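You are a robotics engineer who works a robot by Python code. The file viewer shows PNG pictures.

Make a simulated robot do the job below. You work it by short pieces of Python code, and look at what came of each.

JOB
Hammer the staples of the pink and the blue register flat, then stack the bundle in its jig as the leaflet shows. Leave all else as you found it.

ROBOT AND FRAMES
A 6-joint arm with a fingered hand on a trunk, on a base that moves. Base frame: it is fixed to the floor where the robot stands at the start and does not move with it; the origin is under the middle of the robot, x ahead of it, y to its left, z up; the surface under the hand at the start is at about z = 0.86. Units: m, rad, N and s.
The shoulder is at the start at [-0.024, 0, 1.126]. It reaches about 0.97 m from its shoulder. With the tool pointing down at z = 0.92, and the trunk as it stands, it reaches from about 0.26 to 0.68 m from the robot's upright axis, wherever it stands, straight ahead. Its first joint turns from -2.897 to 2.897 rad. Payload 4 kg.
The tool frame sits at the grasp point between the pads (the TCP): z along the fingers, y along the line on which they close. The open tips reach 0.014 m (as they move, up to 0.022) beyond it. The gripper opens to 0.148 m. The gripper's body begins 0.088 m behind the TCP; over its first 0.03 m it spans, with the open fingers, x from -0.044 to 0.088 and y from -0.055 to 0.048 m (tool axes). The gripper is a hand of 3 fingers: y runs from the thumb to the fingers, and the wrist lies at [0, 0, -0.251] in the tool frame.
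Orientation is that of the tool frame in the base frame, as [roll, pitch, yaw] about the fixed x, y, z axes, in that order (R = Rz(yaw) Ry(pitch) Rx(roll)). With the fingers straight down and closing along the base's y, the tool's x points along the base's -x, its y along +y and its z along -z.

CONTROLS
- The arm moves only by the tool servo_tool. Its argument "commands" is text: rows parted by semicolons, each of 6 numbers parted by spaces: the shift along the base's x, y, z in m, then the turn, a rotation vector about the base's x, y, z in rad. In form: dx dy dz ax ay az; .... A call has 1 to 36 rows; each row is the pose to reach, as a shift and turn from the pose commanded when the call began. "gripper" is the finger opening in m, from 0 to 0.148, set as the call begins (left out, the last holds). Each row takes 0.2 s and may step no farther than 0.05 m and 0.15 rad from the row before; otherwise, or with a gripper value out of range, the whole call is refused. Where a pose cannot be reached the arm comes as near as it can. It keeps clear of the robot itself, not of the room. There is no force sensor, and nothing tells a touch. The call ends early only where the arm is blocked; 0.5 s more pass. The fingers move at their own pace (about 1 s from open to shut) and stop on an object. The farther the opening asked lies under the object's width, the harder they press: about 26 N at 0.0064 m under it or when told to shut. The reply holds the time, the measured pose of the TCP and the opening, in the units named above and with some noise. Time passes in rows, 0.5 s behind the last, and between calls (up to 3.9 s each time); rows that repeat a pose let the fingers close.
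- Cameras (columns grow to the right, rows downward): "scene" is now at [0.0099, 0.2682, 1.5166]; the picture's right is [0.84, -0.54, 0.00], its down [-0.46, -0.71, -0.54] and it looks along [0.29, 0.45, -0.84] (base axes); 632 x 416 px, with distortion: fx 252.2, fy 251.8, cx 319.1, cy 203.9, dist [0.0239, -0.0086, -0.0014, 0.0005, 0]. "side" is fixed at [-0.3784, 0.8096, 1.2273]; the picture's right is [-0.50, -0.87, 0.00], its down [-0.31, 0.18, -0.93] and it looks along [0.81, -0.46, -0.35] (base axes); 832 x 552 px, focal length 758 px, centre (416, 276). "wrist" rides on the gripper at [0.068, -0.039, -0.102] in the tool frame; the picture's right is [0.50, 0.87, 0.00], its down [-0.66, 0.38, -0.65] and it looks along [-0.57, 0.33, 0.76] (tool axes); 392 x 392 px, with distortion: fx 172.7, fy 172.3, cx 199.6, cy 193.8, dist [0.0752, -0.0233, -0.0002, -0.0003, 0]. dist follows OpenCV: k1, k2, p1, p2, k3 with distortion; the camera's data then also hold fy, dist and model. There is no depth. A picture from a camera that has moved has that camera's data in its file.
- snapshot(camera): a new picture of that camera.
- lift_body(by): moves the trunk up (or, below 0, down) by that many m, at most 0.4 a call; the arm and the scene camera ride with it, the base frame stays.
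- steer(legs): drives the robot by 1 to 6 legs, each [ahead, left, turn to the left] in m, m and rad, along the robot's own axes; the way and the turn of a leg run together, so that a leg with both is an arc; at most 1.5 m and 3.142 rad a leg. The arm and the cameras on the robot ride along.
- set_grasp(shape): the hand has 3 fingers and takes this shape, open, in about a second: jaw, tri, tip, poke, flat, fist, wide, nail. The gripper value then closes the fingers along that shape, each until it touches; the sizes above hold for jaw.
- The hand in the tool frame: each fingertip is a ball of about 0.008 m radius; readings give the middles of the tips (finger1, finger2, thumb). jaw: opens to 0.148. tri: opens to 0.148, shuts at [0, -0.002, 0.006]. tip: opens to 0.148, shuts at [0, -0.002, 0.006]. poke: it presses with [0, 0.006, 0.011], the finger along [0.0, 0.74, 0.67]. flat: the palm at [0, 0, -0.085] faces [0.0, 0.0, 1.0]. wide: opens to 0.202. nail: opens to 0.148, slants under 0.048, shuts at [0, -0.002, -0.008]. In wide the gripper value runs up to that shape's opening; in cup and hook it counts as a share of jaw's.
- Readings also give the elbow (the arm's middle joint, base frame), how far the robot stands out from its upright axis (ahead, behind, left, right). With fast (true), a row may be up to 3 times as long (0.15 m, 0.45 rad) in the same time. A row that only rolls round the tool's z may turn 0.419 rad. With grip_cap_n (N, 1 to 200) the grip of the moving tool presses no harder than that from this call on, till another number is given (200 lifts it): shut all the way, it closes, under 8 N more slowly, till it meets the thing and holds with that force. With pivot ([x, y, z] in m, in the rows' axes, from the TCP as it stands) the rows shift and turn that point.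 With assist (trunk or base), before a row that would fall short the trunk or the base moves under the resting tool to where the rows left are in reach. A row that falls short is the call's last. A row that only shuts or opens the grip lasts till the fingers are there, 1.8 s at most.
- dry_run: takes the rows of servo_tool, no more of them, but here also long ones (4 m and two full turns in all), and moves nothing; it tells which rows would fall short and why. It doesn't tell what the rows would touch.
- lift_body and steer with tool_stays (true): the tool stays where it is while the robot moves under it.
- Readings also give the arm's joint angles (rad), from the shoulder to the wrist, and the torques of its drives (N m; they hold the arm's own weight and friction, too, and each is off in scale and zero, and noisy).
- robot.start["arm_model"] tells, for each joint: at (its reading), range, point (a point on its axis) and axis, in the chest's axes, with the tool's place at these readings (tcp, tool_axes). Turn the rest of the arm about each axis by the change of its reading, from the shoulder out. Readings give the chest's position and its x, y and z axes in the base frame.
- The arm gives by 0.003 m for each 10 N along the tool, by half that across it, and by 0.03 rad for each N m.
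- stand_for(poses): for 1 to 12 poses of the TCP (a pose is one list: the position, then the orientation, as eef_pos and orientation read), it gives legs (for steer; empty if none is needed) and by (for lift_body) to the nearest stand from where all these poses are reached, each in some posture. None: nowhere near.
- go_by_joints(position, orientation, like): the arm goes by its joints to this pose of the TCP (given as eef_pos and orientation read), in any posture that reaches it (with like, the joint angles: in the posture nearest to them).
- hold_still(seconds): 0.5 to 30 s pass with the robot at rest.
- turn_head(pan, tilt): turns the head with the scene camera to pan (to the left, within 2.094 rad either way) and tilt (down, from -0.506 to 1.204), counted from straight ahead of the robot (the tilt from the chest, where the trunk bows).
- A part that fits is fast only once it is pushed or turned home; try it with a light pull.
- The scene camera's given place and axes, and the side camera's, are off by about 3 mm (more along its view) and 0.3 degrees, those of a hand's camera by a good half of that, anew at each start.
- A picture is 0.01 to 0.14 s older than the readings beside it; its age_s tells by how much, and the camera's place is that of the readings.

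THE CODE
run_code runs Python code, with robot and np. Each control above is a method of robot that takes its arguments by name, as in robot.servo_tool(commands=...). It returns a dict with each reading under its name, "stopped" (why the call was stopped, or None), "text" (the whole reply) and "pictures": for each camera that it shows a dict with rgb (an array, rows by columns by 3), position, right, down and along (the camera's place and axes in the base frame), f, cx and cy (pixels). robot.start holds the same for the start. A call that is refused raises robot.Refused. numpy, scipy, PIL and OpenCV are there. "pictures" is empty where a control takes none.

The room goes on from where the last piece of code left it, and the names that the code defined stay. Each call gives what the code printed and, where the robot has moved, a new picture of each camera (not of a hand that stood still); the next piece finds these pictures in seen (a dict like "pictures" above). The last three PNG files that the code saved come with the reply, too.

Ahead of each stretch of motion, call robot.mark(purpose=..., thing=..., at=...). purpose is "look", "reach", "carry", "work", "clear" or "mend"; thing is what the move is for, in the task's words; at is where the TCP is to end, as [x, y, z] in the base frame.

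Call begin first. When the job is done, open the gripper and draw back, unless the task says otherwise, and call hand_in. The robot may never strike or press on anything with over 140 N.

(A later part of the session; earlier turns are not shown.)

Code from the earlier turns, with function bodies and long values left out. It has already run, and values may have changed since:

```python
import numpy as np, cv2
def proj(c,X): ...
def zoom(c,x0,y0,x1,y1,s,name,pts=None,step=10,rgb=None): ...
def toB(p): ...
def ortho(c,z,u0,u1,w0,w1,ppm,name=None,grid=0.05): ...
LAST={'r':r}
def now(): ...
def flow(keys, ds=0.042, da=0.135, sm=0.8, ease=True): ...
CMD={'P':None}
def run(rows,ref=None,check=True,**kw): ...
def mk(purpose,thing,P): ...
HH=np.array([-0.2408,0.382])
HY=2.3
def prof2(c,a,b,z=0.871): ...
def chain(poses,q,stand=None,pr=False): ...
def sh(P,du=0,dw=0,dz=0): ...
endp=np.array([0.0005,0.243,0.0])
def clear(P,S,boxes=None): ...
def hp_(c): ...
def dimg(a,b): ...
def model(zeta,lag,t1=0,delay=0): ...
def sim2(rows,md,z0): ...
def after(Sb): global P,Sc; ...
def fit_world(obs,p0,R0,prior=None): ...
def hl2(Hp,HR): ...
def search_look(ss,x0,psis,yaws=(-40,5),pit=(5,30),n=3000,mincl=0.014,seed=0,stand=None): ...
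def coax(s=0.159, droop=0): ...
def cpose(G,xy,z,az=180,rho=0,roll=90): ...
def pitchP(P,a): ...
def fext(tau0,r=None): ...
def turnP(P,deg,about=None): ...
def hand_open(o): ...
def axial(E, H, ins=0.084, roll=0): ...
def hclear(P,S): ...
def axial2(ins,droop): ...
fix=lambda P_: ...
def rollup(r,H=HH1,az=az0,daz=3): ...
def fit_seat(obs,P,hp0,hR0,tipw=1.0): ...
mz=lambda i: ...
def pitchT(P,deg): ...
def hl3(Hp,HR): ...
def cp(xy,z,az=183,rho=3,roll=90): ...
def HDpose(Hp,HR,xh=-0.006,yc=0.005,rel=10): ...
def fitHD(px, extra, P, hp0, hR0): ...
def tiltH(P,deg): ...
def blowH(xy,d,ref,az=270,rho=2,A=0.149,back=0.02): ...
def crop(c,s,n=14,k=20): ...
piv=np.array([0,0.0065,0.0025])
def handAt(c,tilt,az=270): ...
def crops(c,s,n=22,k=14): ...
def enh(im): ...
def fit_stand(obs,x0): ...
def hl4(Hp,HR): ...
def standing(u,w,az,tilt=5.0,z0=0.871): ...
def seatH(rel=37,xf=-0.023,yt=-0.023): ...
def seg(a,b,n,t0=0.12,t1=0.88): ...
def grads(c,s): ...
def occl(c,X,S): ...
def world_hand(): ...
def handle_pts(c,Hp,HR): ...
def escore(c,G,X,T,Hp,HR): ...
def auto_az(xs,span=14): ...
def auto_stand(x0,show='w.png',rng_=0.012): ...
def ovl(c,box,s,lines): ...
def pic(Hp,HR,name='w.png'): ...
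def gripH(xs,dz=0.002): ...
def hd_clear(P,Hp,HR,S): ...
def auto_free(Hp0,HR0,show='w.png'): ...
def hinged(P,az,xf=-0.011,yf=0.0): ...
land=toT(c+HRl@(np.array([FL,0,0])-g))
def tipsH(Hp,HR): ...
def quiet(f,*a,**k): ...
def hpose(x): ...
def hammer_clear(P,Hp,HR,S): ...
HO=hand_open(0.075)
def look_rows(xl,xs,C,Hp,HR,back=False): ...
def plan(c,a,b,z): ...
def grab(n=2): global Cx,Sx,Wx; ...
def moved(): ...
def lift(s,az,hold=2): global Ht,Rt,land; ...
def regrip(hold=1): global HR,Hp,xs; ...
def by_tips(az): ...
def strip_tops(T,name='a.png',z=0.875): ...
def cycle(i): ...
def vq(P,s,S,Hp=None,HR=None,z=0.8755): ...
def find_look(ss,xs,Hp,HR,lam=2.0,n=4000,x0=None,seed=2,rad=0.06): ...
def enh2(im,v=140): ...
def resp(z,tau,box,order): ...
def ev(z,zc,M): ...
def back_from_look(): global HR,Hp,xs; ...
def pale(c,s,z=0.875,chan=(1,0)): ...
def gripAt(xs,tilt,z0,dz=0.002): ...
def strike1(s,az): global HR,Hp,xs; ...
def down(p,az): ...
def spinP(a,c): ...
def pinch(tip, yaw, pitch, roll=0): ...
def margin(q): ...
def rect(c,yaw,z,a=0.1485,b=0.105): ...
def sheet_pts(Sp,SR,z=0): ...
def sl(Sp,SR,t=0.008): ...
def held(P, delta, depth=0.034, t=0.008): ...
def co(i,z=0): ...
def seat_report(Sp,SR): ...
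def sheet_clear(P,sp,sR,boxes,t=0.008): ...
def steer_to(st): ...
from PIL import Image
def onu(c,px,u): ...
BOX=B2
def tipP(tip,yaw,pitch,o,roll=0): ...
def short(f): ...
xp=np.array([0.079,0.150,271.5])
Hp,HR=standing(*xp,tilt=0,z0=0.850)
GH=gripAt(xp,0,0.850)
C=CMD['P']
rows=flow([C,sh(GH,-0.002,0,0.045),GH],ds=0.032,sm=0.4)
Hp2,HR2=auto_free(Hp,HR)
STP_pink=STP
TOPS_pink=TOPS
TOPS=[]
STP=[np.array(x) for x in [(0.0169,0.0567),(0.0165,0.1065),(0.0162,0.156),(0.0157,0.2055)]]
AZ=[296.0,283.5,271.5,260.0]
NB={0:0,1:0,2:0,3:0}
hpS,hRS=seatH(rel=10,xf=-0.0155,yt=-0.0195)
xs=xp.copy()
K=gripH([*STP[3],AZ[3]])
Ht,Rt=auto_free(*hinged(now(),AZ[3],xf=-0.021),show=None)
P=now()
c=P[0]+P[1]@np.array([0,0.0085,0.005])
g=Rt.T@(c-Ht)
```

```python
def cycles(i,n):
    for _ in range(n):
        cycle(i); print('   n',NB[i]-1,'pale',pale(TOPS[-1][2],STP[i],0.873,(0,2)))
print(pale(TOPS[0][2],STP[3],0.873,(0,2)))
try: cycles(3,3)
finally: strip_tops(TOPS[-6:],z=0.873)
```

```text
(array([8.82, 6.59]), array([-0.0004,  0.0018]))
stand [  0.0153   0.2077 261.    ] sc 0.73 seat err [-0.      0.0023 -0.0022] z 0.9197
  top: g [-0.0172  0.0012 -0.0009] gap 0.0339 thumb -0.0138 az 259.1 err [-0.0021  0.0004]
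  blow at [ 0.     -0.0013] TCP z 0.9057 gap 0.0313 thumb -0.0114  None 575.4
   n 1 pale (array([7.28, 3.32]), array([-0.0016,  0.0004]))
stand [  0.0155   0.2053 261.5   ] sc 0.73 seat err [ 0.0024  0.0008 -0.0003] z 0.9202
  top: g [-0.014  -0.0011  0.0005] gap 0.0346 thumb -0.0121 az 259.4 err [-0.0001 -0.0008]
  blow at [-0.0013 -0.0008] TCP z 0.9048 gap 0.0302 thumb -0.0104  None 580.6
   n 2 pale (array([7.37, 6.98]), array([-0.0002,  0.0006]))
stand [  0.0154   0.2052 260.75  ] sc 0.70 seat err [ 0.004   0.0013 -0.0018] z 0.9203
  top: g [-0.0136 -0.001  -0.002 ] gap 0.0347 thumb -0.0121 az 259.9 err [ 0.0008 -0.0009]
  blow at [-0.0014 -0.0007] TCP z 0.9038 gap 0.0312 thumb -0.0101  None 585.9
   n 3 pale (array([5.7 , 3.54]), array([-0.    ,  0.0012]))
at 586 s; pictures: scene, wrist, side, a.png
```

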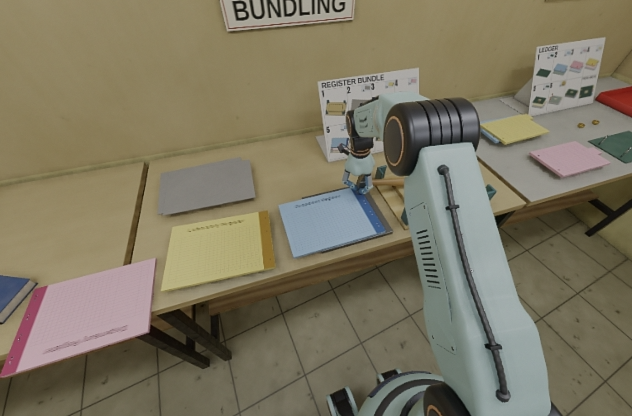

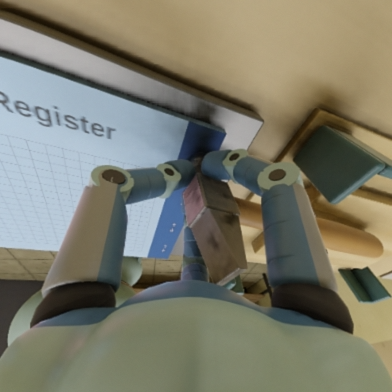

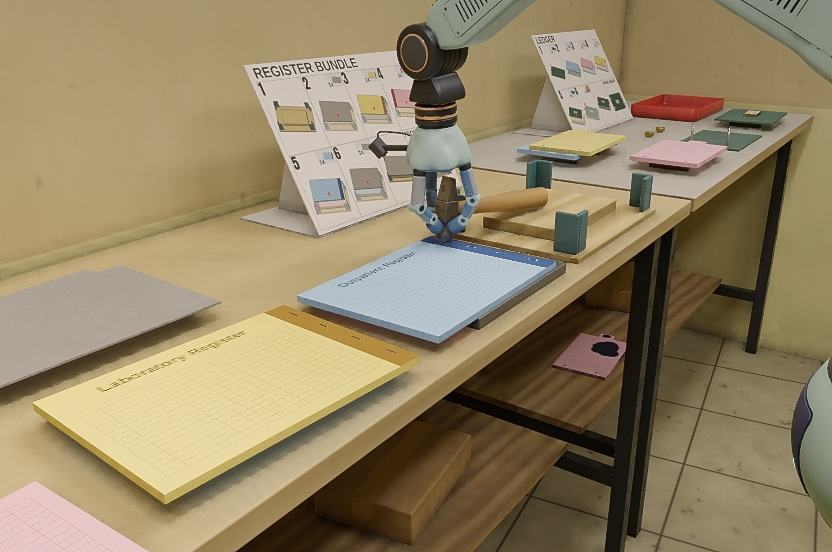

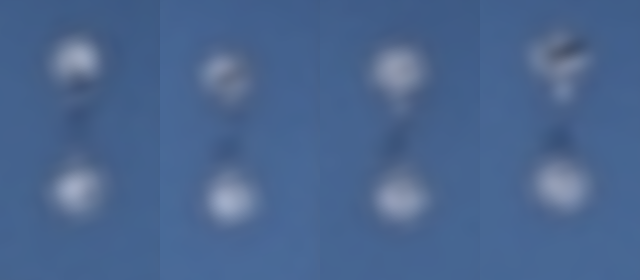

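```python
try: cycles(3,3)
finally: strip_tops(TOPS[-7:],z=0.873); print(moved())
```

```text
stand [  0.0143   0.2066 262.3333] sc 0.72 seat err [ 0.001  0.002 -0.002] z 0.9192
  top: g [-0.0157 -0.0008  0.0001] gap 0.0342 thumb -0.0133 az 259.2 err [-0.0006  0.0011]
  blow at [ 0.0024 -0.0045] TCP z 0.9040 gap 0.0311 thumb -0.0100  None 591.2
   n 4 pale (array([5.33, 3.98]), array([-0.0016,  0.002 ]))
stand [  0.0174   0.2014 261.75  ] sc 0.72 seat err [ 0.0006 -0.0012 -0.0015] z 0.9202
  top: g [-0.0182  0.0007 -0.0008] gap 0.0346 thumb -0.0135 az 259.0 err [-0.0019  0.0008]
  blow at [ 0.0012 -0.0014] TCP z 0.9043 gap 0.0305 thumb -0.0106  None 596.4
   n 5 pale (array([5.52, 3.64]), array([-0.001 ,  0.0002]))
stand [  0.0177   0.2058 260.5   ] sc 0.73 seat err [ 0.001   0.0007 -0.0013] z 0.9202
  top: g [-0.0162 -0.0008 -0.0013] gap 0.0351 thumb -0.0128 az 259.6 err [ 0.0013 -0.0005]
  blow at [-0.0005  0.0005] TCP z 0.9041 gap 0.0325 thumb -0.0097  None 601.6
   n 6 pale (array([0.68, 0.66]), array([-0.0006,  0.    ]))
[-0.195 -0.089 -0.088 -0.073]
at 602 s; pictures: scene, wrist, side, a.png
```

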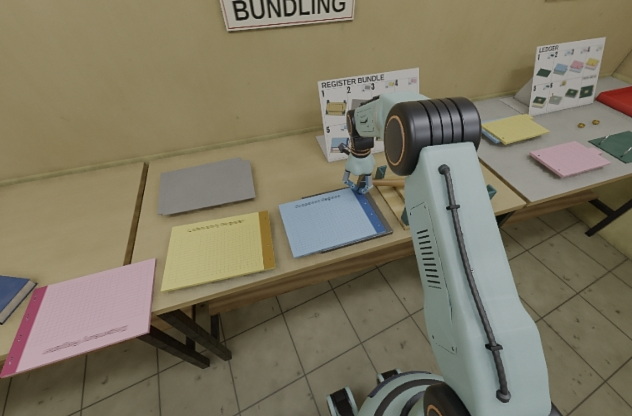

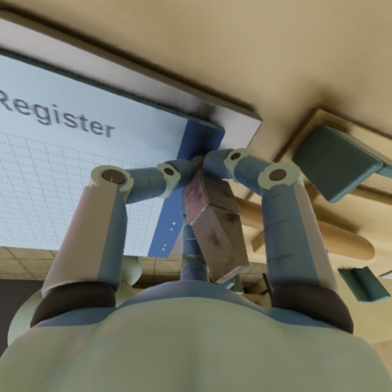

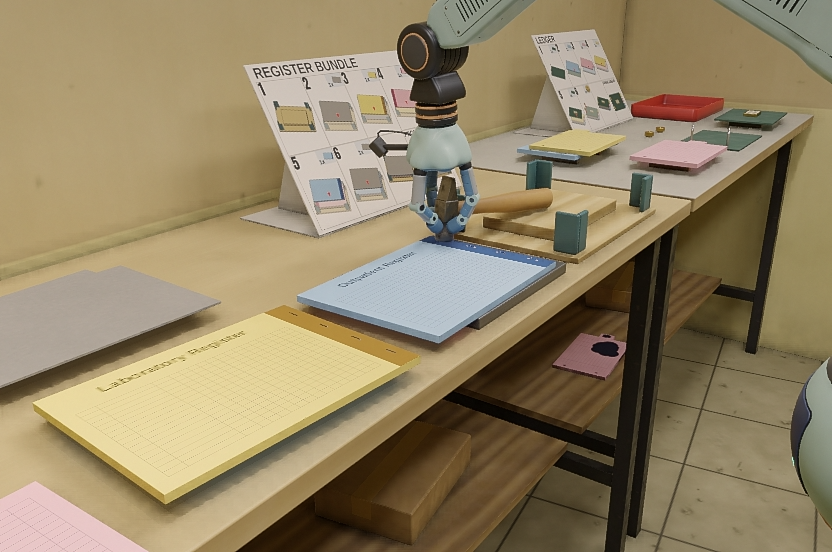

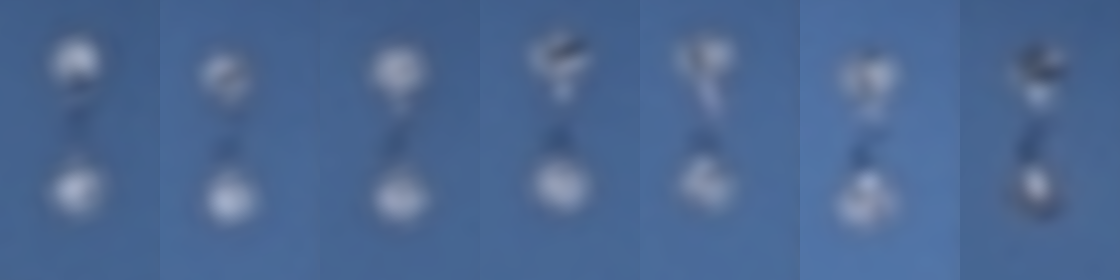

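```python
def until_flat(i,nmax):
    for _ in range(nmax):
        cycle(i); p=pale(TOPS[-1][2],STP[i],0.873,(0,2)); print('   n',NB[i]-1,'pale',p)
        if p[0].max()<1.6: return True
    return False
mk('work','staples of the blue register',gripH([*STP[2],AZ[2]]))
try: print(until_flat(2,7))
finally: strip_tops(TOPS[-8:],z=0.873); print(moved())
```

```text
stand [  0.0158   0.2078 260.    ] sc 0.71 seat err [0.0007 0.0004 0.0006] z 0.9195
  top: g [-0.0164  0.0012 -0.0012] gap 0.0360 thumb -0.0147 az 270.9 err [-0.0023  0.0037]
  blow at [ 0.0004 -0.0038] TCP z 0.9050 gap 0.0308 thumb -0.0110  None 607.0
   n 0 pale (array([7.9 , 6.78]), array([-0.    ,  0.0014]))
stand [  0.0158   0.1529 273.75  ] sc 0.77 seat err [ 0.0009  0.0007 -0.0015] z 0.9196
  top: g [-0.016  -0.0022  0.0009] gap 0.0344 thumb -0.0118 az 272.0 err [0.0009 0.0012]
  blow at [-0.0033 -0.002 ] TCP z 0.9052 gap 0.0293 thumb -0.0088  None 612.3
   n 1 pale (array([7.58, 5.75]), array([-0.0006,  0.0028]))
stand [  0.0121   0.1544 271.75  ] sc 0.75 seat err [-0.0022  0.001  -0.0003] z 0.9201
  top: g [-0.0174  0.0003 -0.0009] gap 0.0345 thumb -0.0130 az 271.7 err [-0.0004  0.0019]
  blow at [ 0.0014 -0.0028] TCP z 0.9059 gap 0.0292 thumb -0.0115  None 617.7
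   n 2 pale (array([5.68, 6.73]), array([-0.0008,  0.003 ]))
stand [  0.0173   0.1557 273.25  ] sc 0.75 seat err [ 0.0003 -0.0005  0.0011] z 0.9192
  top: g [-0.0167  0.0011  0.0002] gap 0.0336 thumb -0.0127 az 271.2 err [-0.0031  0.002 ]
  blow at [ 0.0023 -0.0007] TCP z 0.9036 gap 0.0305 thumb -0.0103  None 622.9
   n 3 pale (array([7.47, 4.53]), array([-0.0006,  0.0022]))
stand [  0.0178   0.1548 272.5   ] sc 0.77 seat err [-0.0015 -0.0017 -0.0027] z 0.9202
  top: g [-0.0153 -0.0022  0.0001] gap 0.0353 thumb -0.0123 az 271.8 err [0.0007 0.0021]
  blow at [-0.0036 -0.0008] TCP z 0.9053 gap 0.0309 thumb -0.0105  None 628.2
   n 4 pale (array([4.31, 3.03]), array([0.0004, 0.003 ]))
stand [  0.0125   0.1544 270.25  ] sc 0.78 seat err [-0.003   0.0018 -0.0029] z 0.9202
  top: g [-0.014  -0.0018 -0.0009] gap 0.0346 thumb -0.0109 az 270.8 err [0.0006 0.0026]
  blow at [ 0.0006 -0.0015] TCP z 0.9044 gap 0.0299 thumb -0.0086  None 633.5
   n 5 pale (array([5.16, 4.13]), array([-0.0002,  0.0008]))
stand [  0.0163   0.1563 272.25  ] sc 0.76 seat err [-0.0008  0.      0.    ] z 0.9198
  top: g [-0.0167  0.0004  0.0001] gap 0.0346 thumb -0.0118 az 271.7 err [-0.0011  0.0014]
  blow at [ 0.0003 -0.0016] TCP z 0.9067 gap 0.0314 thumb -0.0102  None 638.8
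   n 6 pale (array([3.43, 1.83]), array([0.001 , 0.0014]))
False
[-0.464 -0.303 -0.105 -0.324]
at 639 s; pictures: scene, wrist, side, a.png
```

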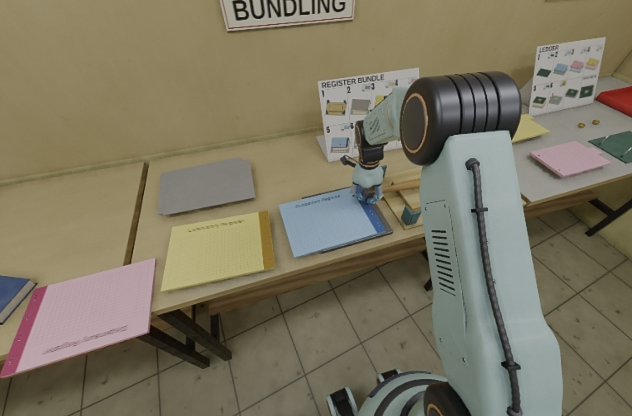

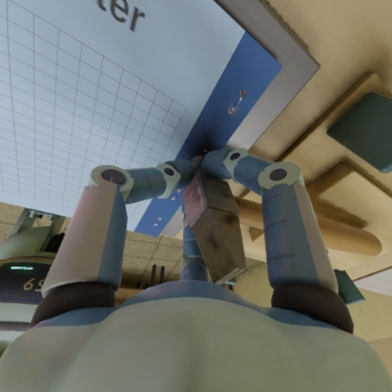

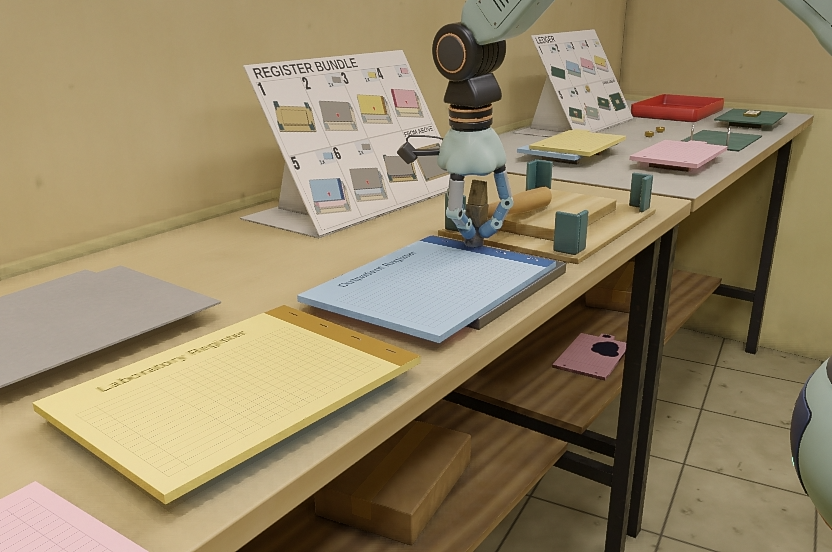

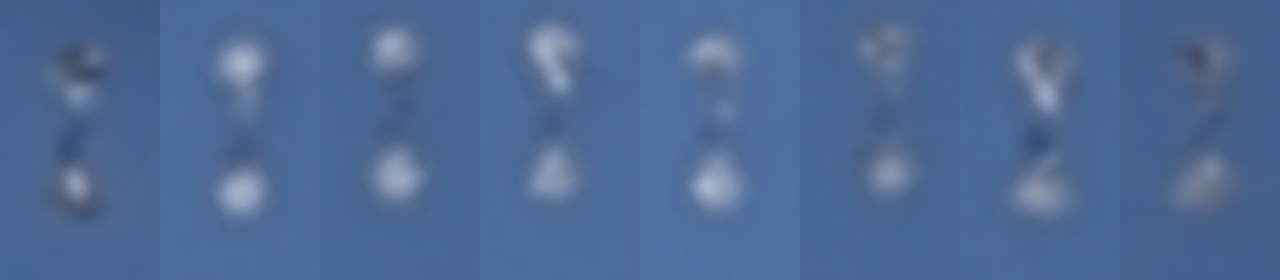

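```python
STP[2]=STP[2]+[0,0.0015]; STP[1]=STP[1]+[0,0.0015]; STP[0]=STP[0]+[0,0.001]
W3=Wx
try: print(until_flat(2,2))
finally: strip_tops(TOPS[-8:],z=0.873); print(moved())
```

```text
stand [  0.0161   0.1541 273.    ] sc 0.77 seat err [ 0.0001  0.0012 -0.0028] z 0.9198
  top: g [-0.016   0.0002 -0.0017] gap 0.0340 thumb -0.0136 az 271.7 err [0.0007 0.0001]
  blow at [-0.0006  0.0013] TCP z 0.9059 gap 0.0289 thumb -0.0111  None 644.0
   n 7 pale (array([3.43, 2.39]), array([-0.0002,  0.001 ]))
stand [  0.0151   0.1578 271.5   ] sc 0.76 seat err [-0.0022  0.0003  0.0007] z 0.9195
  top: g [-0.0162  0.0028 -0.0007] gap 0.0343 thumb -0.0142 az 271.4 err [-0.0037  0.0002]
  blow at [-0.0001  0.0016] TCP z 0.9029 gap 0.0319 thumb -0.0119  None 649.2
   n 8 pale (array([3.2 , 2.46]), array([-0.0004, -0.0004]))
False
[-0.566 -0.365 -0.133 -0.377]
at 649 s; pictures: scene, wrist, side, a.png
```

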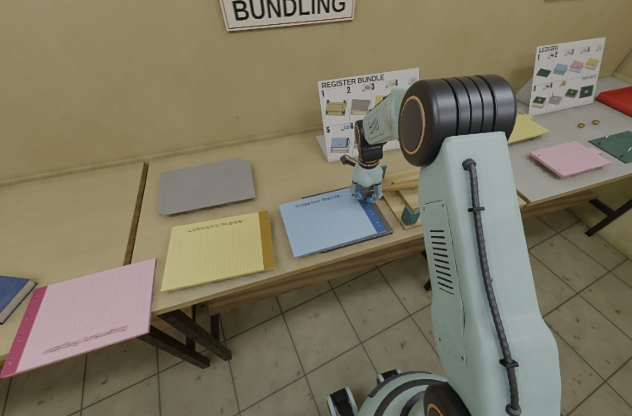

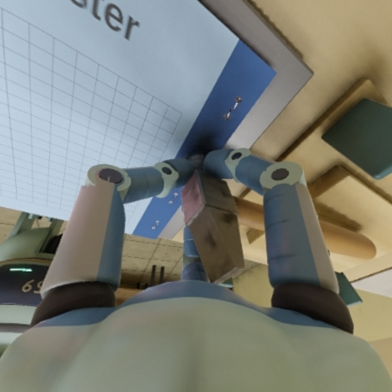

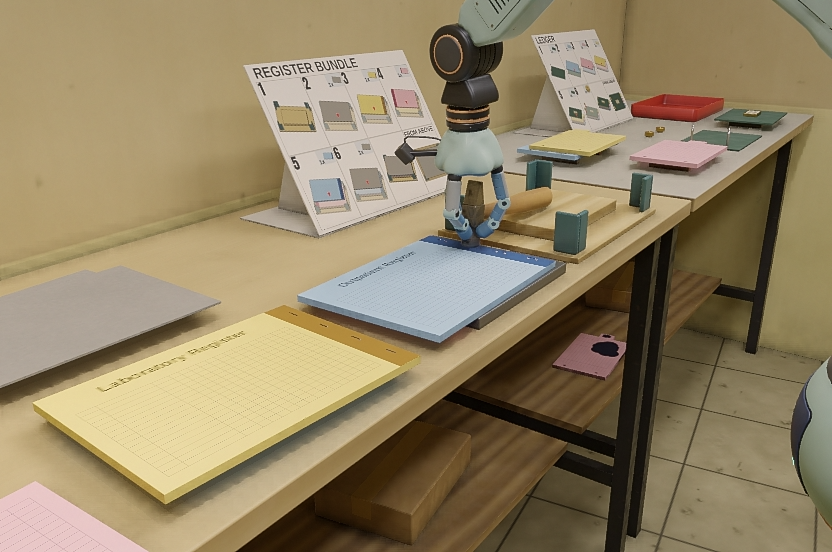

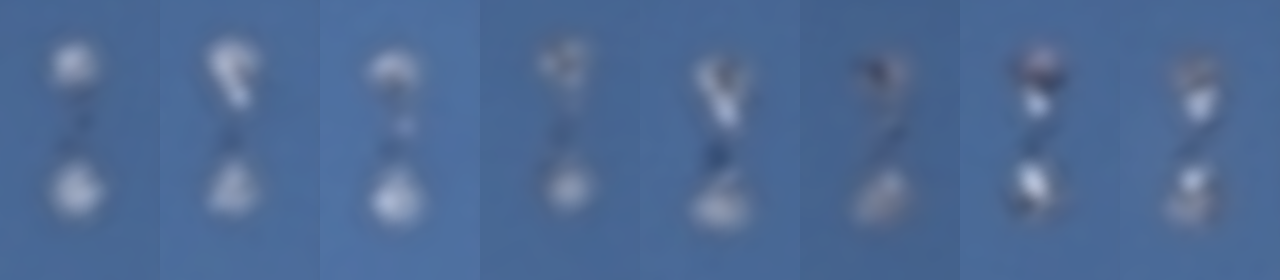

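```python
grab(6)
def big(c,s,z=0.873,ppm=14000): return np.array(ortho(c,z,s[0]-0.008,s[0]+0.008,s[1]-0.013,s[1]+0.013,ppm,grid=None))[:360,:220]
ims=[big(Wx,STP[3])]+[big(t[2],STP[t[0]]) for t in TOPS[-3:]]
pk=[t for t in TOPS_pink if t[0]==2][-2:]
ims+=[big(t[2],STP_pink[2],0.875) for t in pk]
Image.fromarray(np.concatenate(ims,1)).save('a.png'); print([(t[0],t[1]) for t in TOPS_pink])
zoom(Wx,200,80,270,135,14,'w.png',step=10)
```

```text
[(0, 2), (0, 3), (0, 4), (0, 5), (0, 6), (2, 5), (2, 6), (3, 0), (3, 1), (3, 2), (3, 3), (3, 4), (3, 5), (3, 6), (0, 7), (0, 8), (0, 9), (1, 7), (2, 7), (0, 10), (0, 11), (0, 12)]
at 649 s; pictures: a.png, w.png
```

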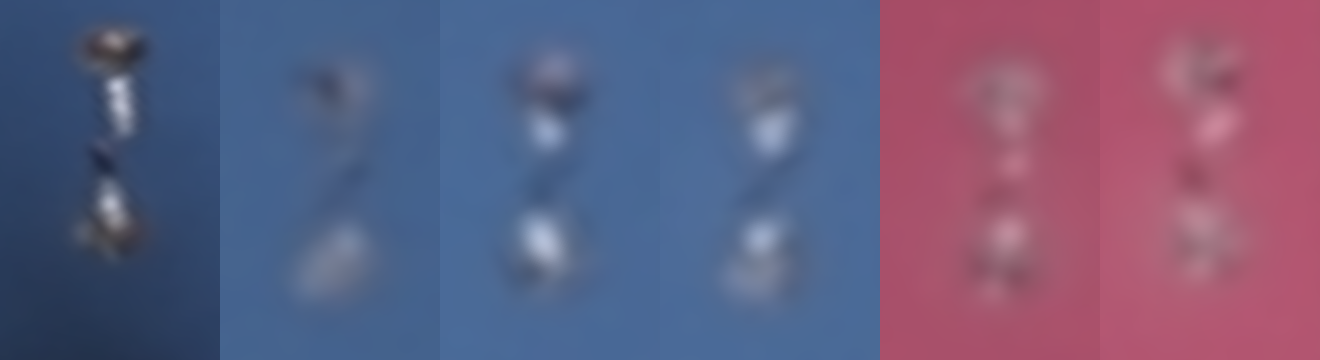

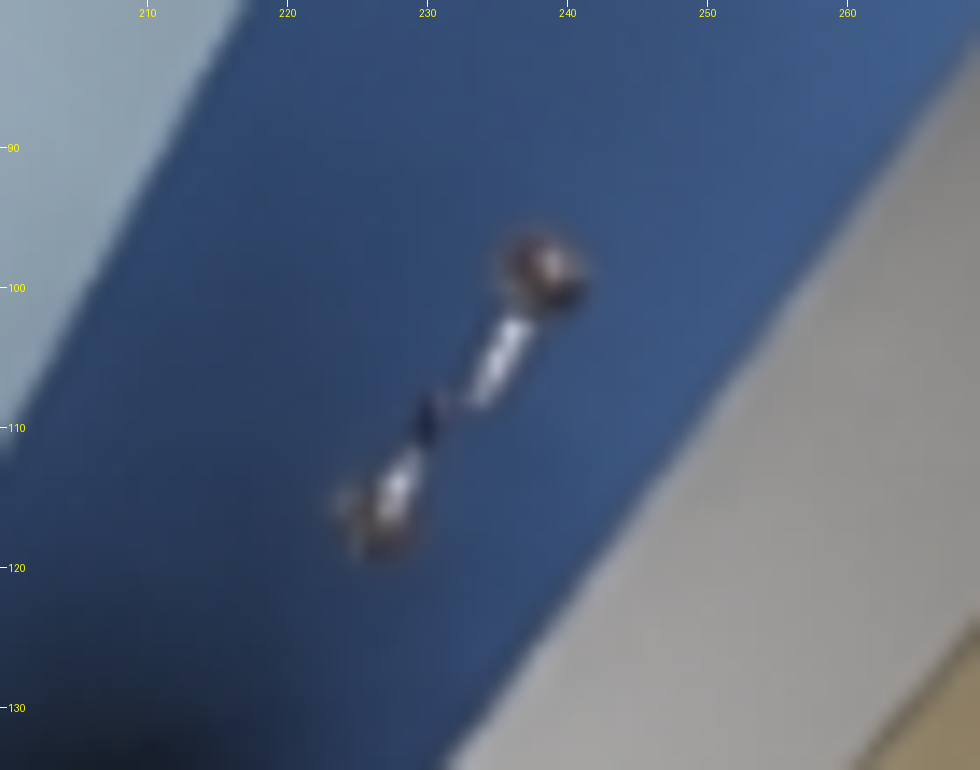

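```python
mk('work','staples of the blue register',gripH([*STP[1],AZ[1]]))
try: print(until_flat(1,7))
finally:
    strip_tops(TOPS[-7:],z=0.873); print(moved())
    grab(5); Image.fromarray(np.concatenate([big(Wx,STP[2]),big(Wx,STP[3])],1)).save('b.png')
```

```text
stand [  0.016    0.1607 271.25  ] sc 0.76 seat err [ 0.0002  0.0015 -0.0034] z 0.9201
  top: g [-0.0125  0.0006  0.0003] gap 0.0346 thumb -0.0108 az 283.6 err [-0.0008  0.0019]
  blow at [ 0.0017 -0.0025] TCP z 0.9038 gap 0.0306 thumb -0.0088  None 654.5
   n 0 pale (array([6.41, 5.47]), array([0.0012, 0.0008]))
stand [  0.0182   0.105  285.6667] sc 0.78 seat err [-0.0003 -0.     -0.0013] z 0.9204
  top: g [-0.0174  0.0008  0.0001] gap 0.0352 thumb -0.0122 az 283.9 err [-0.0008 -0.0005]
  blow at [0.0007 0.0007] TCP z 0.9036 gap 0.0302 thumb -0.0110  None 659.8
   n 1 pale (array([6.93, 2.22]), array([0.0022, 0.0006]))
stand [  0.017    0.1084 284.5   ] sc 0.79 seat err [-0.0009 -0.001  -0.0016] z 0.9196
  top: g [-0.0167  0.0021 -0.001 ] gap 0.0353 thumb -0.0130 az 284.5 err [-0.0024  0.0008]
  blow at [0.0024 0.0007] TCP z 0.9049 gap 0.0318 thumb -0.0101  None 665.3
   n 2 pale (array([5.92, 4.64]), array([0.0014, 0.001 ]))
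stand [  0.0171   0.1088 285.25  ] sc 0.79 seat err [-0.0003 -0.003  -0.0013] z 0.9210
  top: g [-0.0181  0.0004 -0.0012] gap 0.0355 thumb -0.0146 az 283.7 err [-0.0018  0.0005]
  blow at [ 0.0006 -0.0018] TCP z 0.9051 gap 0.0326 thumb -0.0112  None 670.5
   n 3 pale (array([3.94, 2.93]), array([0.0026, 0.0008]))
stand [  0.0166   0.1048 284.25  ] sc 0.76 seat err [-0.002   0.0008 -0.0017] z 0.9207
  top: g [-0.0163  0.0016 -0.001 ] gap 0.0333 thumb -0.0113 az 284.1 err [-0.0021  0.0006]
  blow at [0.0011 0.0004] TCP z 0.9060 gap 0.0297 thumb -0.0109  None 675.8
   n 4 pale (array([3.58, 2.47]), array([ 0.0028, -0.001 ]))
stand [  0.0152   0.1082 285.5   ] sc 0.80 seat err [ 0.0002 -0.0016  0.0005] z 0.9201
  top: g [-0.0172 -0.0009 -0.0006] gap 0.0335 thumb -0.0110 az 284.0 err [-0.0004  0.0002]
  blow at [0.0038 0.0012] TCP z 0.9060 gap 0.0308 thumb -0.0095  None 681.0
   n 5 pale (array([3.61, 2.17]), array([0.0042, 0.0012]))
stand [  0.0215   0.1099 284.5   ] sc 0.81 seat err [-0.0005  0.0003  0.0011] z 0.9195
  top: g [-0.0186  0.0006 -0.0004] gap 0.0341 thumb -0.0114 az 283.9 err [0.002  0.0003]
  blow at [ 0.0003 -0.0016] TCP z 0.9059 gap 0.0305 thumb -0.0095  None 686.2
   n 6 pale (array([1.92, 1.06]), array([0.0022, 0.0022]))
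False
[ 0.18  -1.155 -0.495 -0.553]
at 686 s; pictures: scene, wrist, side, a.png, b.png
```

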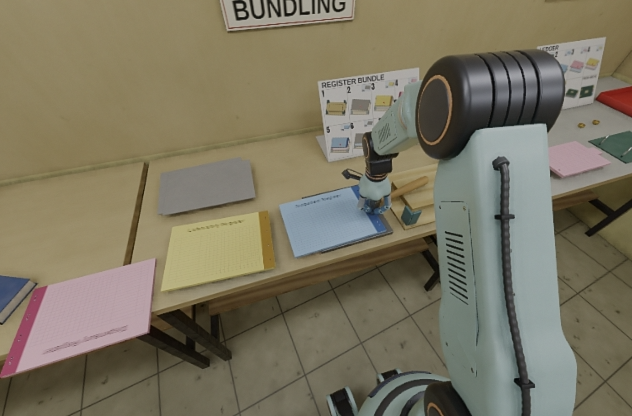

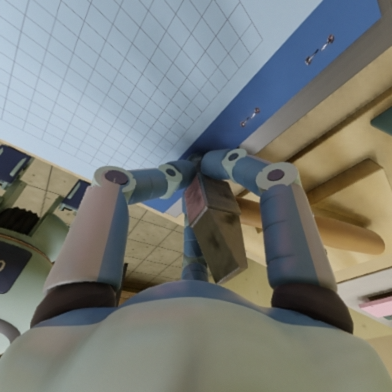

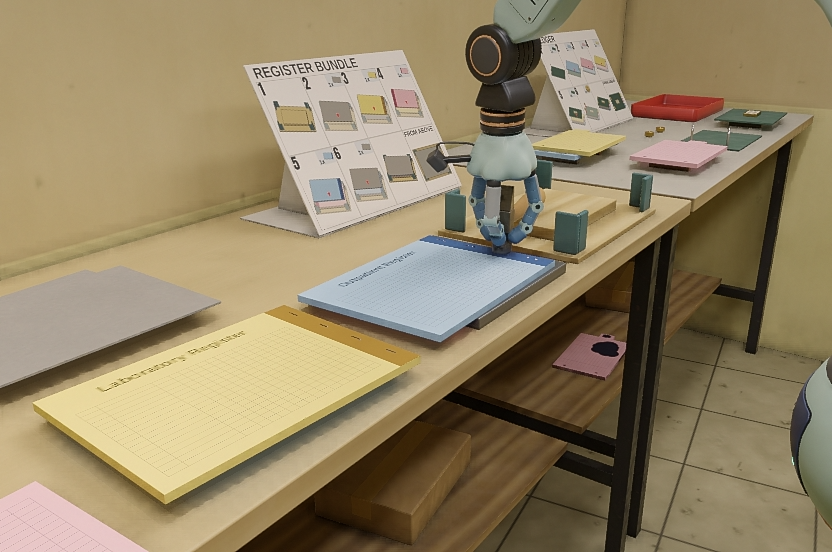

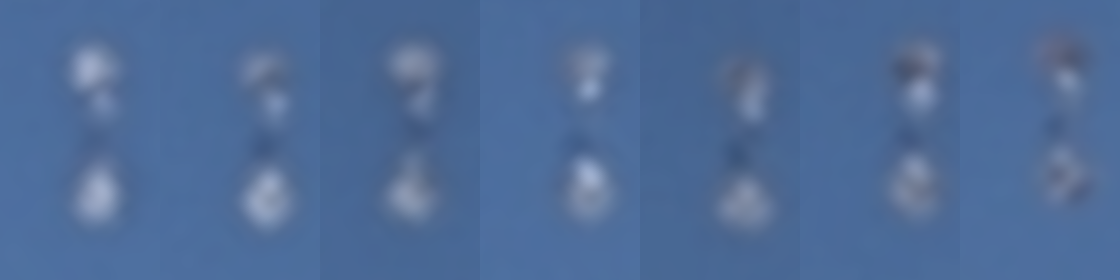

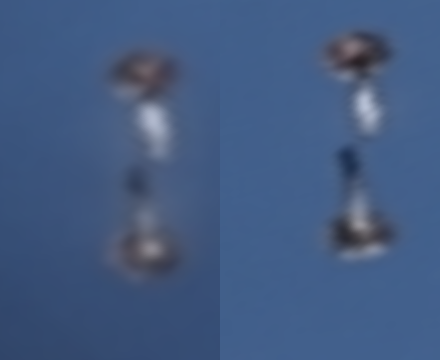

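```python
STP[1]=STP[1]+[0.0025,0.001]; STP[0]=STP[0]+[0.0028,0.001]; STP[2]=STP[2]+[0.002,0.001]; STP[3]=STP[3]+[0.0018,0.002]
mk('work','staples of the blue register',gripH([*STP[0],AZ[0]]))
try: print(until_flat(0,7))
finally:
    strip_tops(TOPS[-7:],z=0.873); print(moved())
    grab(5); Image.fromarray(np.concatenate([big(Wx,STP[1]),big(Wx,STP[2]),big(Wx,STP[3])],1)).save('b.png')
```

```text
stand [  0.016    0.1066 286.75  ] sc 0.78 seat err [ 0.      0.0003 -0.001 ] z 0.9205
  top: g [-0.0172 -0.0009 -0.0003] gap 0.0344 thumb -0.0118 az 297.2 err [-0.0007  0.0011]
  blow at [-0.0015 -0.0021] TCP z 0.9047 gap 0.0311 thumb -0.0111  None 691.5
   n 0 pale (array([5.43, 4.97]), array([0.0016, 0.0028]))
stand [  0.0186   0.0569 298.1667] sc 0.81 seat err [-0.002  -0.      0.0004] z 0.9199
  top: g [-0.0183  0.0008 -0.0024] gap 0.0332 thumb -0.0122 az 296.8 err [-0.0002  0.0009]
  blow at [ 0.0016 -0.002 ] TCP z 0.9052 gap 0.0312 thumb -0.0103  None 696.8
   n 1 pale (array([5.71, 3.71]), array([0.002, 0.001]))
stand [  0.0203   0.0586 297.    ] sc 0.79 seat err [ 0.0008 -0.0002 -0.0039] z 0.9216
  top: g [-0.0167 -0.0015 -0.0007] gap 0.0348 thumb -0.0126 az 296.3 err [ 0.0019 -0.    ]
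  blow at [-0.0021 -0.0034] TCP z 0.9028 gap 0.0317 thumb -0.0106  None 702.0
   n 2 pale (array([6.09, 6.87]), array([0.0024, 0.0028]))
stand [  0.0175   0.0554 296.5   ] sc 0.80 seat err [ 0.0003  0.0018 -0.0025] z 0.9208
  top: g [-0.0157  0.0027  0.0008] gap 0.0347 thumb -0.0120 az 295.6 err [-0.002   0.0011]
  blow at [0.0022 0.0015] TCP z 0.9043 gap 0.0297 thumb -0.0104  None 707.3
   n 3 pale (array([5.61, 3.38]), array([0.0018, 0.0036]))
stand [  0.0202   0.0598 298.5   ] sc 0.76 seat err [-0.0026 -0.0016 -0.0004] z 0.9197
  top: g [-0.017   0.0004 -0.0011] gap 0.0354 thumb -0.0114 az 297.0 err [-0.0002 -0.0017]
  blow at [-0.001  -0.0016] TCP z 0.9083 gap 0.0319 thumb -0.0108  None 712.5
   n 4 pale (array([4.27, 4.12]), array([0.0014, 0.0026]))
stand [  0.0243   0.0554 298.1667] sc 0.74 seat err [-0.006   0.0056  0.002 ] z 0.9199
stand [  0.022    0.0559 298.1667] sc 0.80 seat err [-0.0005 -0.0011 -0.0012] z 0.9207
  top: g [-0.0166  0.0008  0.0008] gap 0.0343 thumb -0.0125 az 296.0 err [-0.      0.0018]
  blow at [-0.0013 -0.001 ] TCP z 0.9039 gap 0.0301 thumb -0.0089  None 718.4
   n 5 pale (array([2.32, 0.7 ]), array([0.002 , 0.0038]))
stand [  0.0179   0.0575 297.5   ] sc 0.79 seat err [-0.0009  0.0004 -0.0025] z 0.9199
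  top: g [-0.0151 -0.0012 -0.0005] gap 0.0338 thumb -0.0109 az 296.6 err [0.0006 0.0027]
  blow at [ 0.0034 -0.0033] TCP z 0.9042 gap 0.0300 thumb -0.0085  None 723.6
   n 6 pale (array([2.73, 0.32]), array([0.0026, 0.0046]))
False
[-0.465 -1.351 -0.948 -0.627]
at 724 s; pictures: scene, wrist, side, a.png, b.png
```

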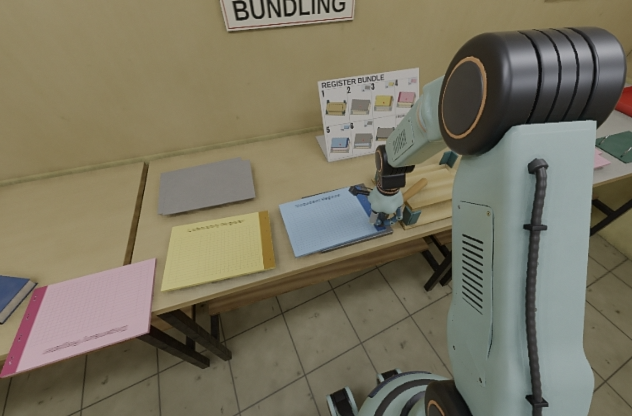

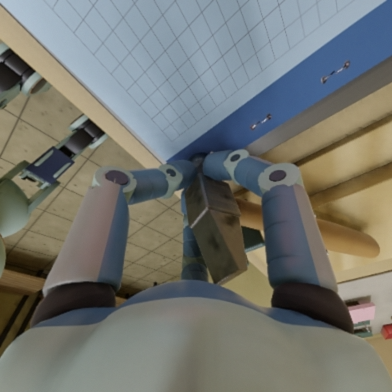

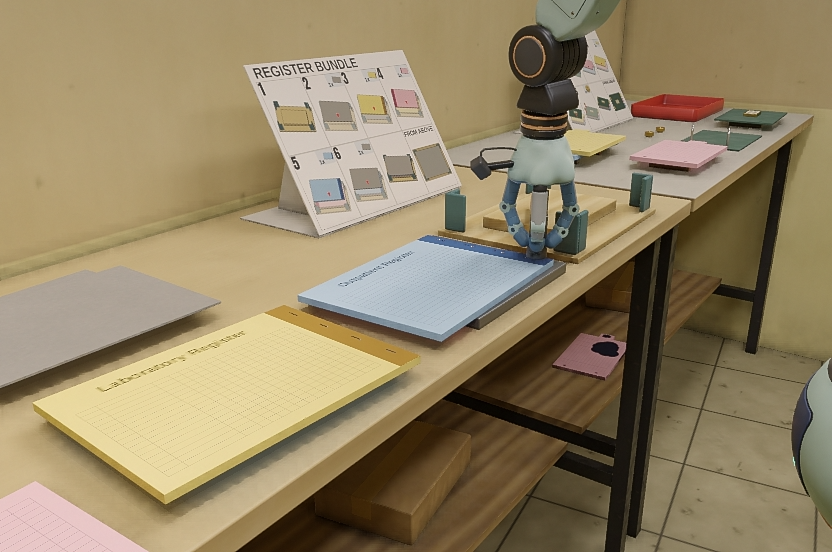

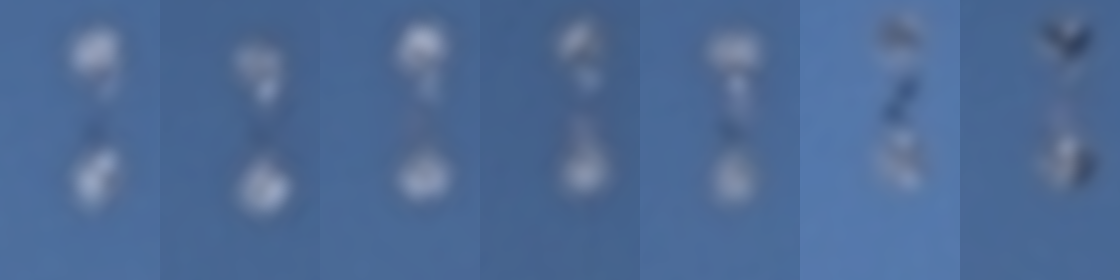

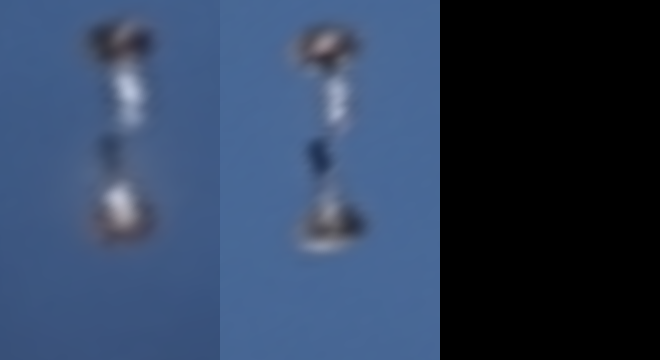

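```python
STP[0]=STP[0]+[0.0022,0.004]; STP[1]=STP[1]+[0.001,0.003]; STP[2]=STP[2]+[0.0,0.003]; STP[3]=STP[3]+[-0.001,0.003]
try: print(until_flat(0,1))
finally:
    strip_tops(TOPS[-5:],z=0.873); print(moved(),NB)
print(HH,HY,piv,endp)
```

```text
stand [  0.0226   0.0562 297.75  ] sc 0.80 seat err [ 0.0005 -0.0004 -0.0036] z 0.9214
  top: g [-0.0175 -0.0021 -0.0025] gap 0.0345 thumb -0.0125 az 296.6 err [ 0.0019 -0.0001]
  blow at [-0.0011 -0.0007] TCP z 0.9047 gap 0.0314 thumb -0.0099  None 728.8
   n 7 pale (array([0.85, 0.39]), array([0.0006, 0.0002]))
True
[-0.622 -1.257 -1.206 -0.605] {0: 8, 1: 7, 2: 9, 3: 7}
[-0.2408  0.382 ] 2.3 [0.     0.0065 0.0025] [0.0005 0.243  0.    ]
at 729 s; pictures: scene, wrist, side, a.png
```

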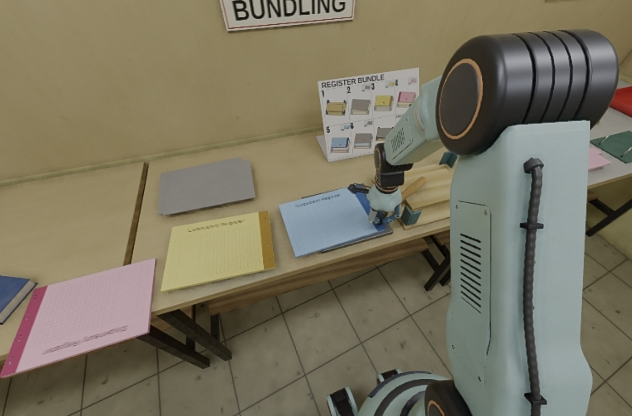

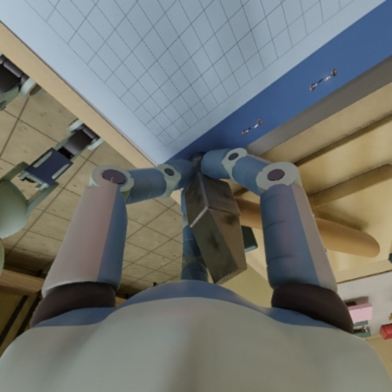

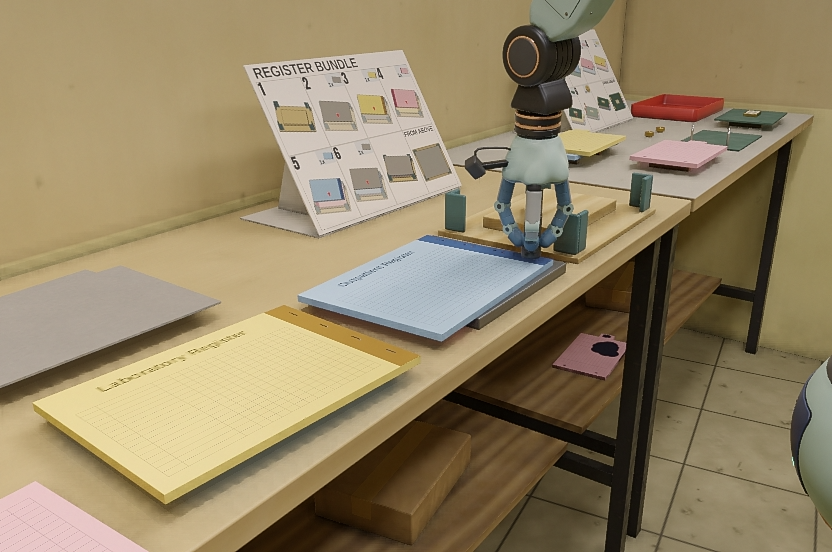

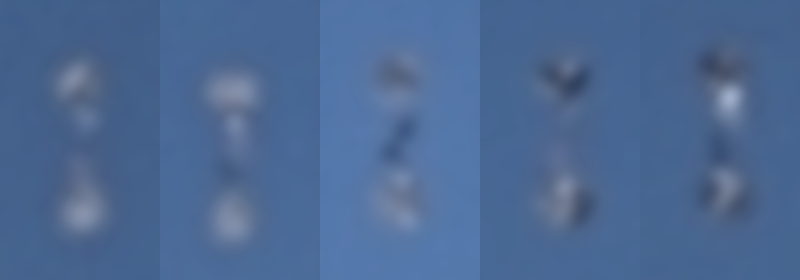

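```python
for k in ('hh','hd'): BOX.pop(k,None)
print(xs); Hp,HR=standing(*xs)
best=None
for seed in (1,2):
    b=find_look([STP[1],STP[2],STP[3]],xs,Hp,HR,lam=2.0,n=2500,x0=[0.04,0.10,0.96,301,54,-54],seed=seed,rad=0.09); print(b)
    if best is None or b[0]>best[0]: best=b
```

```text
[  0.02081197   0.06204639 296.        ]
(np.float64(2.46), [array([  5.9,  23.9,  15.4, 204.6,  41.7]), array([  6. ,  24.9,  15.5, 280.4,  36.2]), array([  5.9,  25.3,  15.7, 359.2,  30.4])], 1.34, array([ -0.009522  ,   0.10973801,   0.96564374, 294.71088462,
        61.97449152, -54.2960119 ]), array([-0.26,  0.81,  0.  ,  1.69, -1.26,  1.47,  1.64]))
(np.float64(4.5), [array([  8.1,  34. ,  20.6, 136.3,  32.5]), array([  8.3,  34.1,  20.9, 240.8,  34.4]), array([  8.2,  35.1,  21.2, 349.1,  33.9])], 1.29, array([  0.03785985,   0.1489329 ,   0.95528239, 301.39531982,
        52.77845342, -55.62707664]), array([-0.15,  0.86,  0.  ,  1.54, -1.26,  1.39,  1.45]))
at 729 s; pictures: none, as the robot has not moved
```

```python
xl=best[3]; C=CMD['P']; G=gripH(xs)
rs=np.random.default_rng(0); bb=(-9,)
for it in range(150):
    k0=hpose([xs[0]+0.004,xs[1]+0.002,0.945,xs[2],8,-3])
    x1=np.array([0.028,0.075,0.975,297,18,-16])+rs.normal(size=6)*np.array([.006,.008,.005,0,3,3])
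    x2=np.array([0.034,0.12,0.975,299,38,-40])+rs.normal(size=6)*np.array([.006,.008,.006,0,3,3])
    rows=flow([C,k0,hpose(x1),hpose(x2),hpose(xl)],ds=0.03,da=0.145,sm=0.5)
    cl=min(hammer_clear(p,Hp,HR,HO) for p in rows[1:]); c2=min(clear(p,HO)[0][0] for p in rows[2:])
    sc=min(cl,0.013)+min(c2,0.015)-0.001*len(rows)
    if sc>bb[0]: bb=(sc,rows,cl,c2,x1,x2)
print(bb[0],bb[2:],len(bb[1])); rows=bb[1]
print([round(hammer_clear(p,Hp,HR,HO),3) for p in rows])
Q,e=chain(rows,np.array(LAST['r']['joint angles'])); print(e,Q[-1].round(2),Q[:,5].min())
```

```text
0.012140184556556934 (np.float64(0.008140184556556936), 0.0168, array([  0.02270983,   0.07617305,   0.97797463, 297.        ,
        19.13996935, -15.47989003]), array([  0.02654912,   0.1324273 ,   0.98153942, 299.        ,
        36.24010735, -37.6876593 ])) 11
[np.float64(0.015), np.float64(0.015), np.float64(0.011), np.float64(0.018), np.float64(0.012), np.float64(0.008), np.float64(0.013), np.float64(0.014), np.float64(0.012), np.float64(0.01), np.float64(0.009)]
4.951803587278891e-07 [-0.15  0.86  0.    1.54 -1.26  1.39  1.45] 0.6202304014387069
at 729 s; pictures: none, as the robot has not moved
```

```python
mk('look','staples of the blue register',rows[-1])
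run([C]+rows,C,gripper=0.075); grab(8)
zoom(Wx,90,0,392,90,4,'w.png',step=10)
for s in STP[1:]: print(proj(Wx,toB(np.array([[s[0],s[1]-0.0064,0.873],[s[0],s[1]+0.0064,0.873]]))).round(1))
```

```text
t 732.7 stopped None | TCP [0.0322 0.1443 0.9526] z [ 0.94  -0.012 -0.34 ] y [0.175 0.874 0.454] | grip 0.0748 [[0.0393, 0.0235, 0.0062], [-0.039, 0.0223, 0.0056], [-0.0001, -0.0454, 0.0063]]
  base [-0.121 -0.387] -0.009 q [-0.154, 0.862, 0.0, 1.525, -1.255, 1.395, 1.452] tau [-0.42, -21.26, -0.51, -5.45, -0.59, 0.67, 0.01] chest z 1.1286
[[120.2  27.7]
 [147.5  28.9]]
[[225.4  29.1]
 [253.   29.4]]
[[334.4  27.7]
 [362.9  28.2]]
at 733 s; pictures: scene, wrist, side, w.png
```

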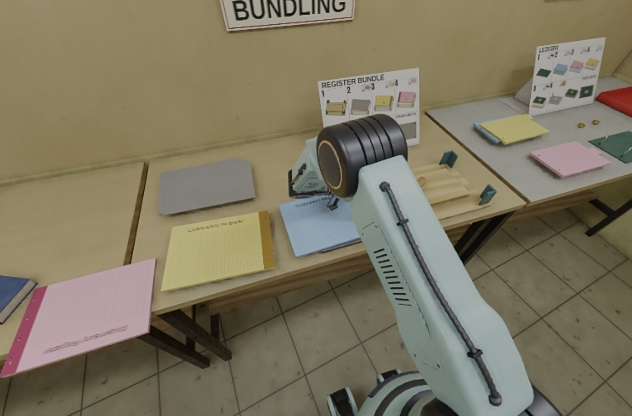

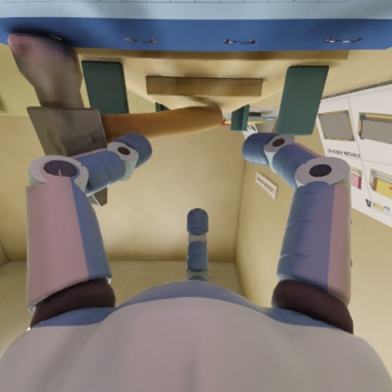

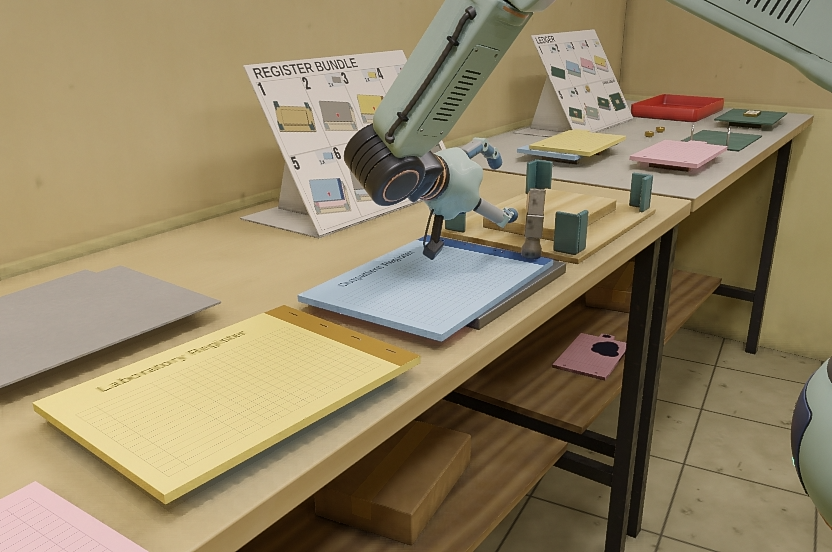

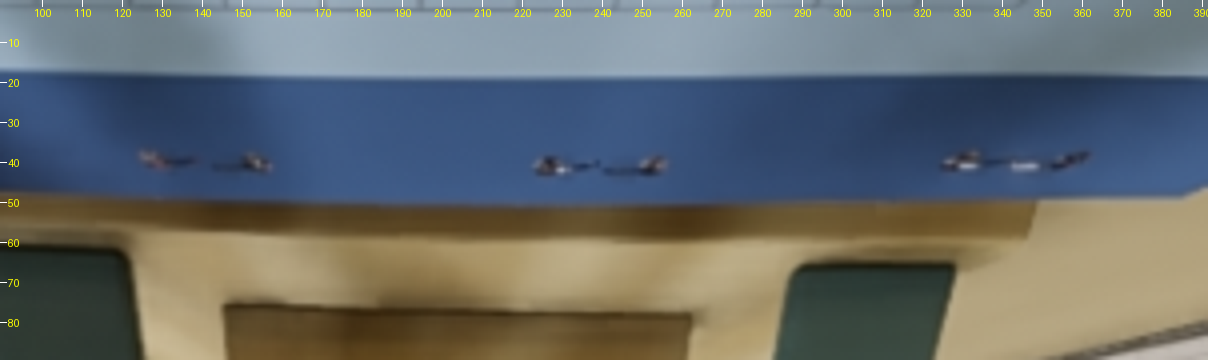

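```python
ims=[prof2(Wx,a,b,0.877) for a,b in (((127.3,39.2),(153.6,40.1)),((226.3,40.7),(252.8,40.7)),((330,39.6),(358,39.2)))]
Image.fromarray(np.concatenate([enh(i) if False else np.clip((i.astype(float)/255)**0.7*255,0,255).astype('u1') for i in ims],0)).save('a.png')
zoom(Wx,0,10,110,130,7,'b.png',step=10)
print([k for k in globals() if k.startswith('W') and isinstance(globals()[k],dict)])
```

```text
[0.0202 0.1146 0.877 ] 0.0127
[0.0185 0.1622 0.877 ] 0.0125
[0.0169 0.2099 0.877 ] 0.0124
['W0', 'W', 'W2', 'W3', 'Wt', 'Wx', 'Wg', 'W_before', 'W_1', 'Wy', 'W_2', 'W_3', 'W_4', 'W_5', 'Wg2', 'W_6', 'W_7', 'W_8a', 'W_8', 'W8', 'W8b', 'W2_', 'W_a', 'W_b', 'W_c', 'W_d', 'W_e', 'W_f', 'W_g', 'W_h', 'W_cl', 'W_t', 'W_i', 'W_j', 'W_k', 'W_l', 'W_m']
at 733 s; pictures: a.png, b.png
```

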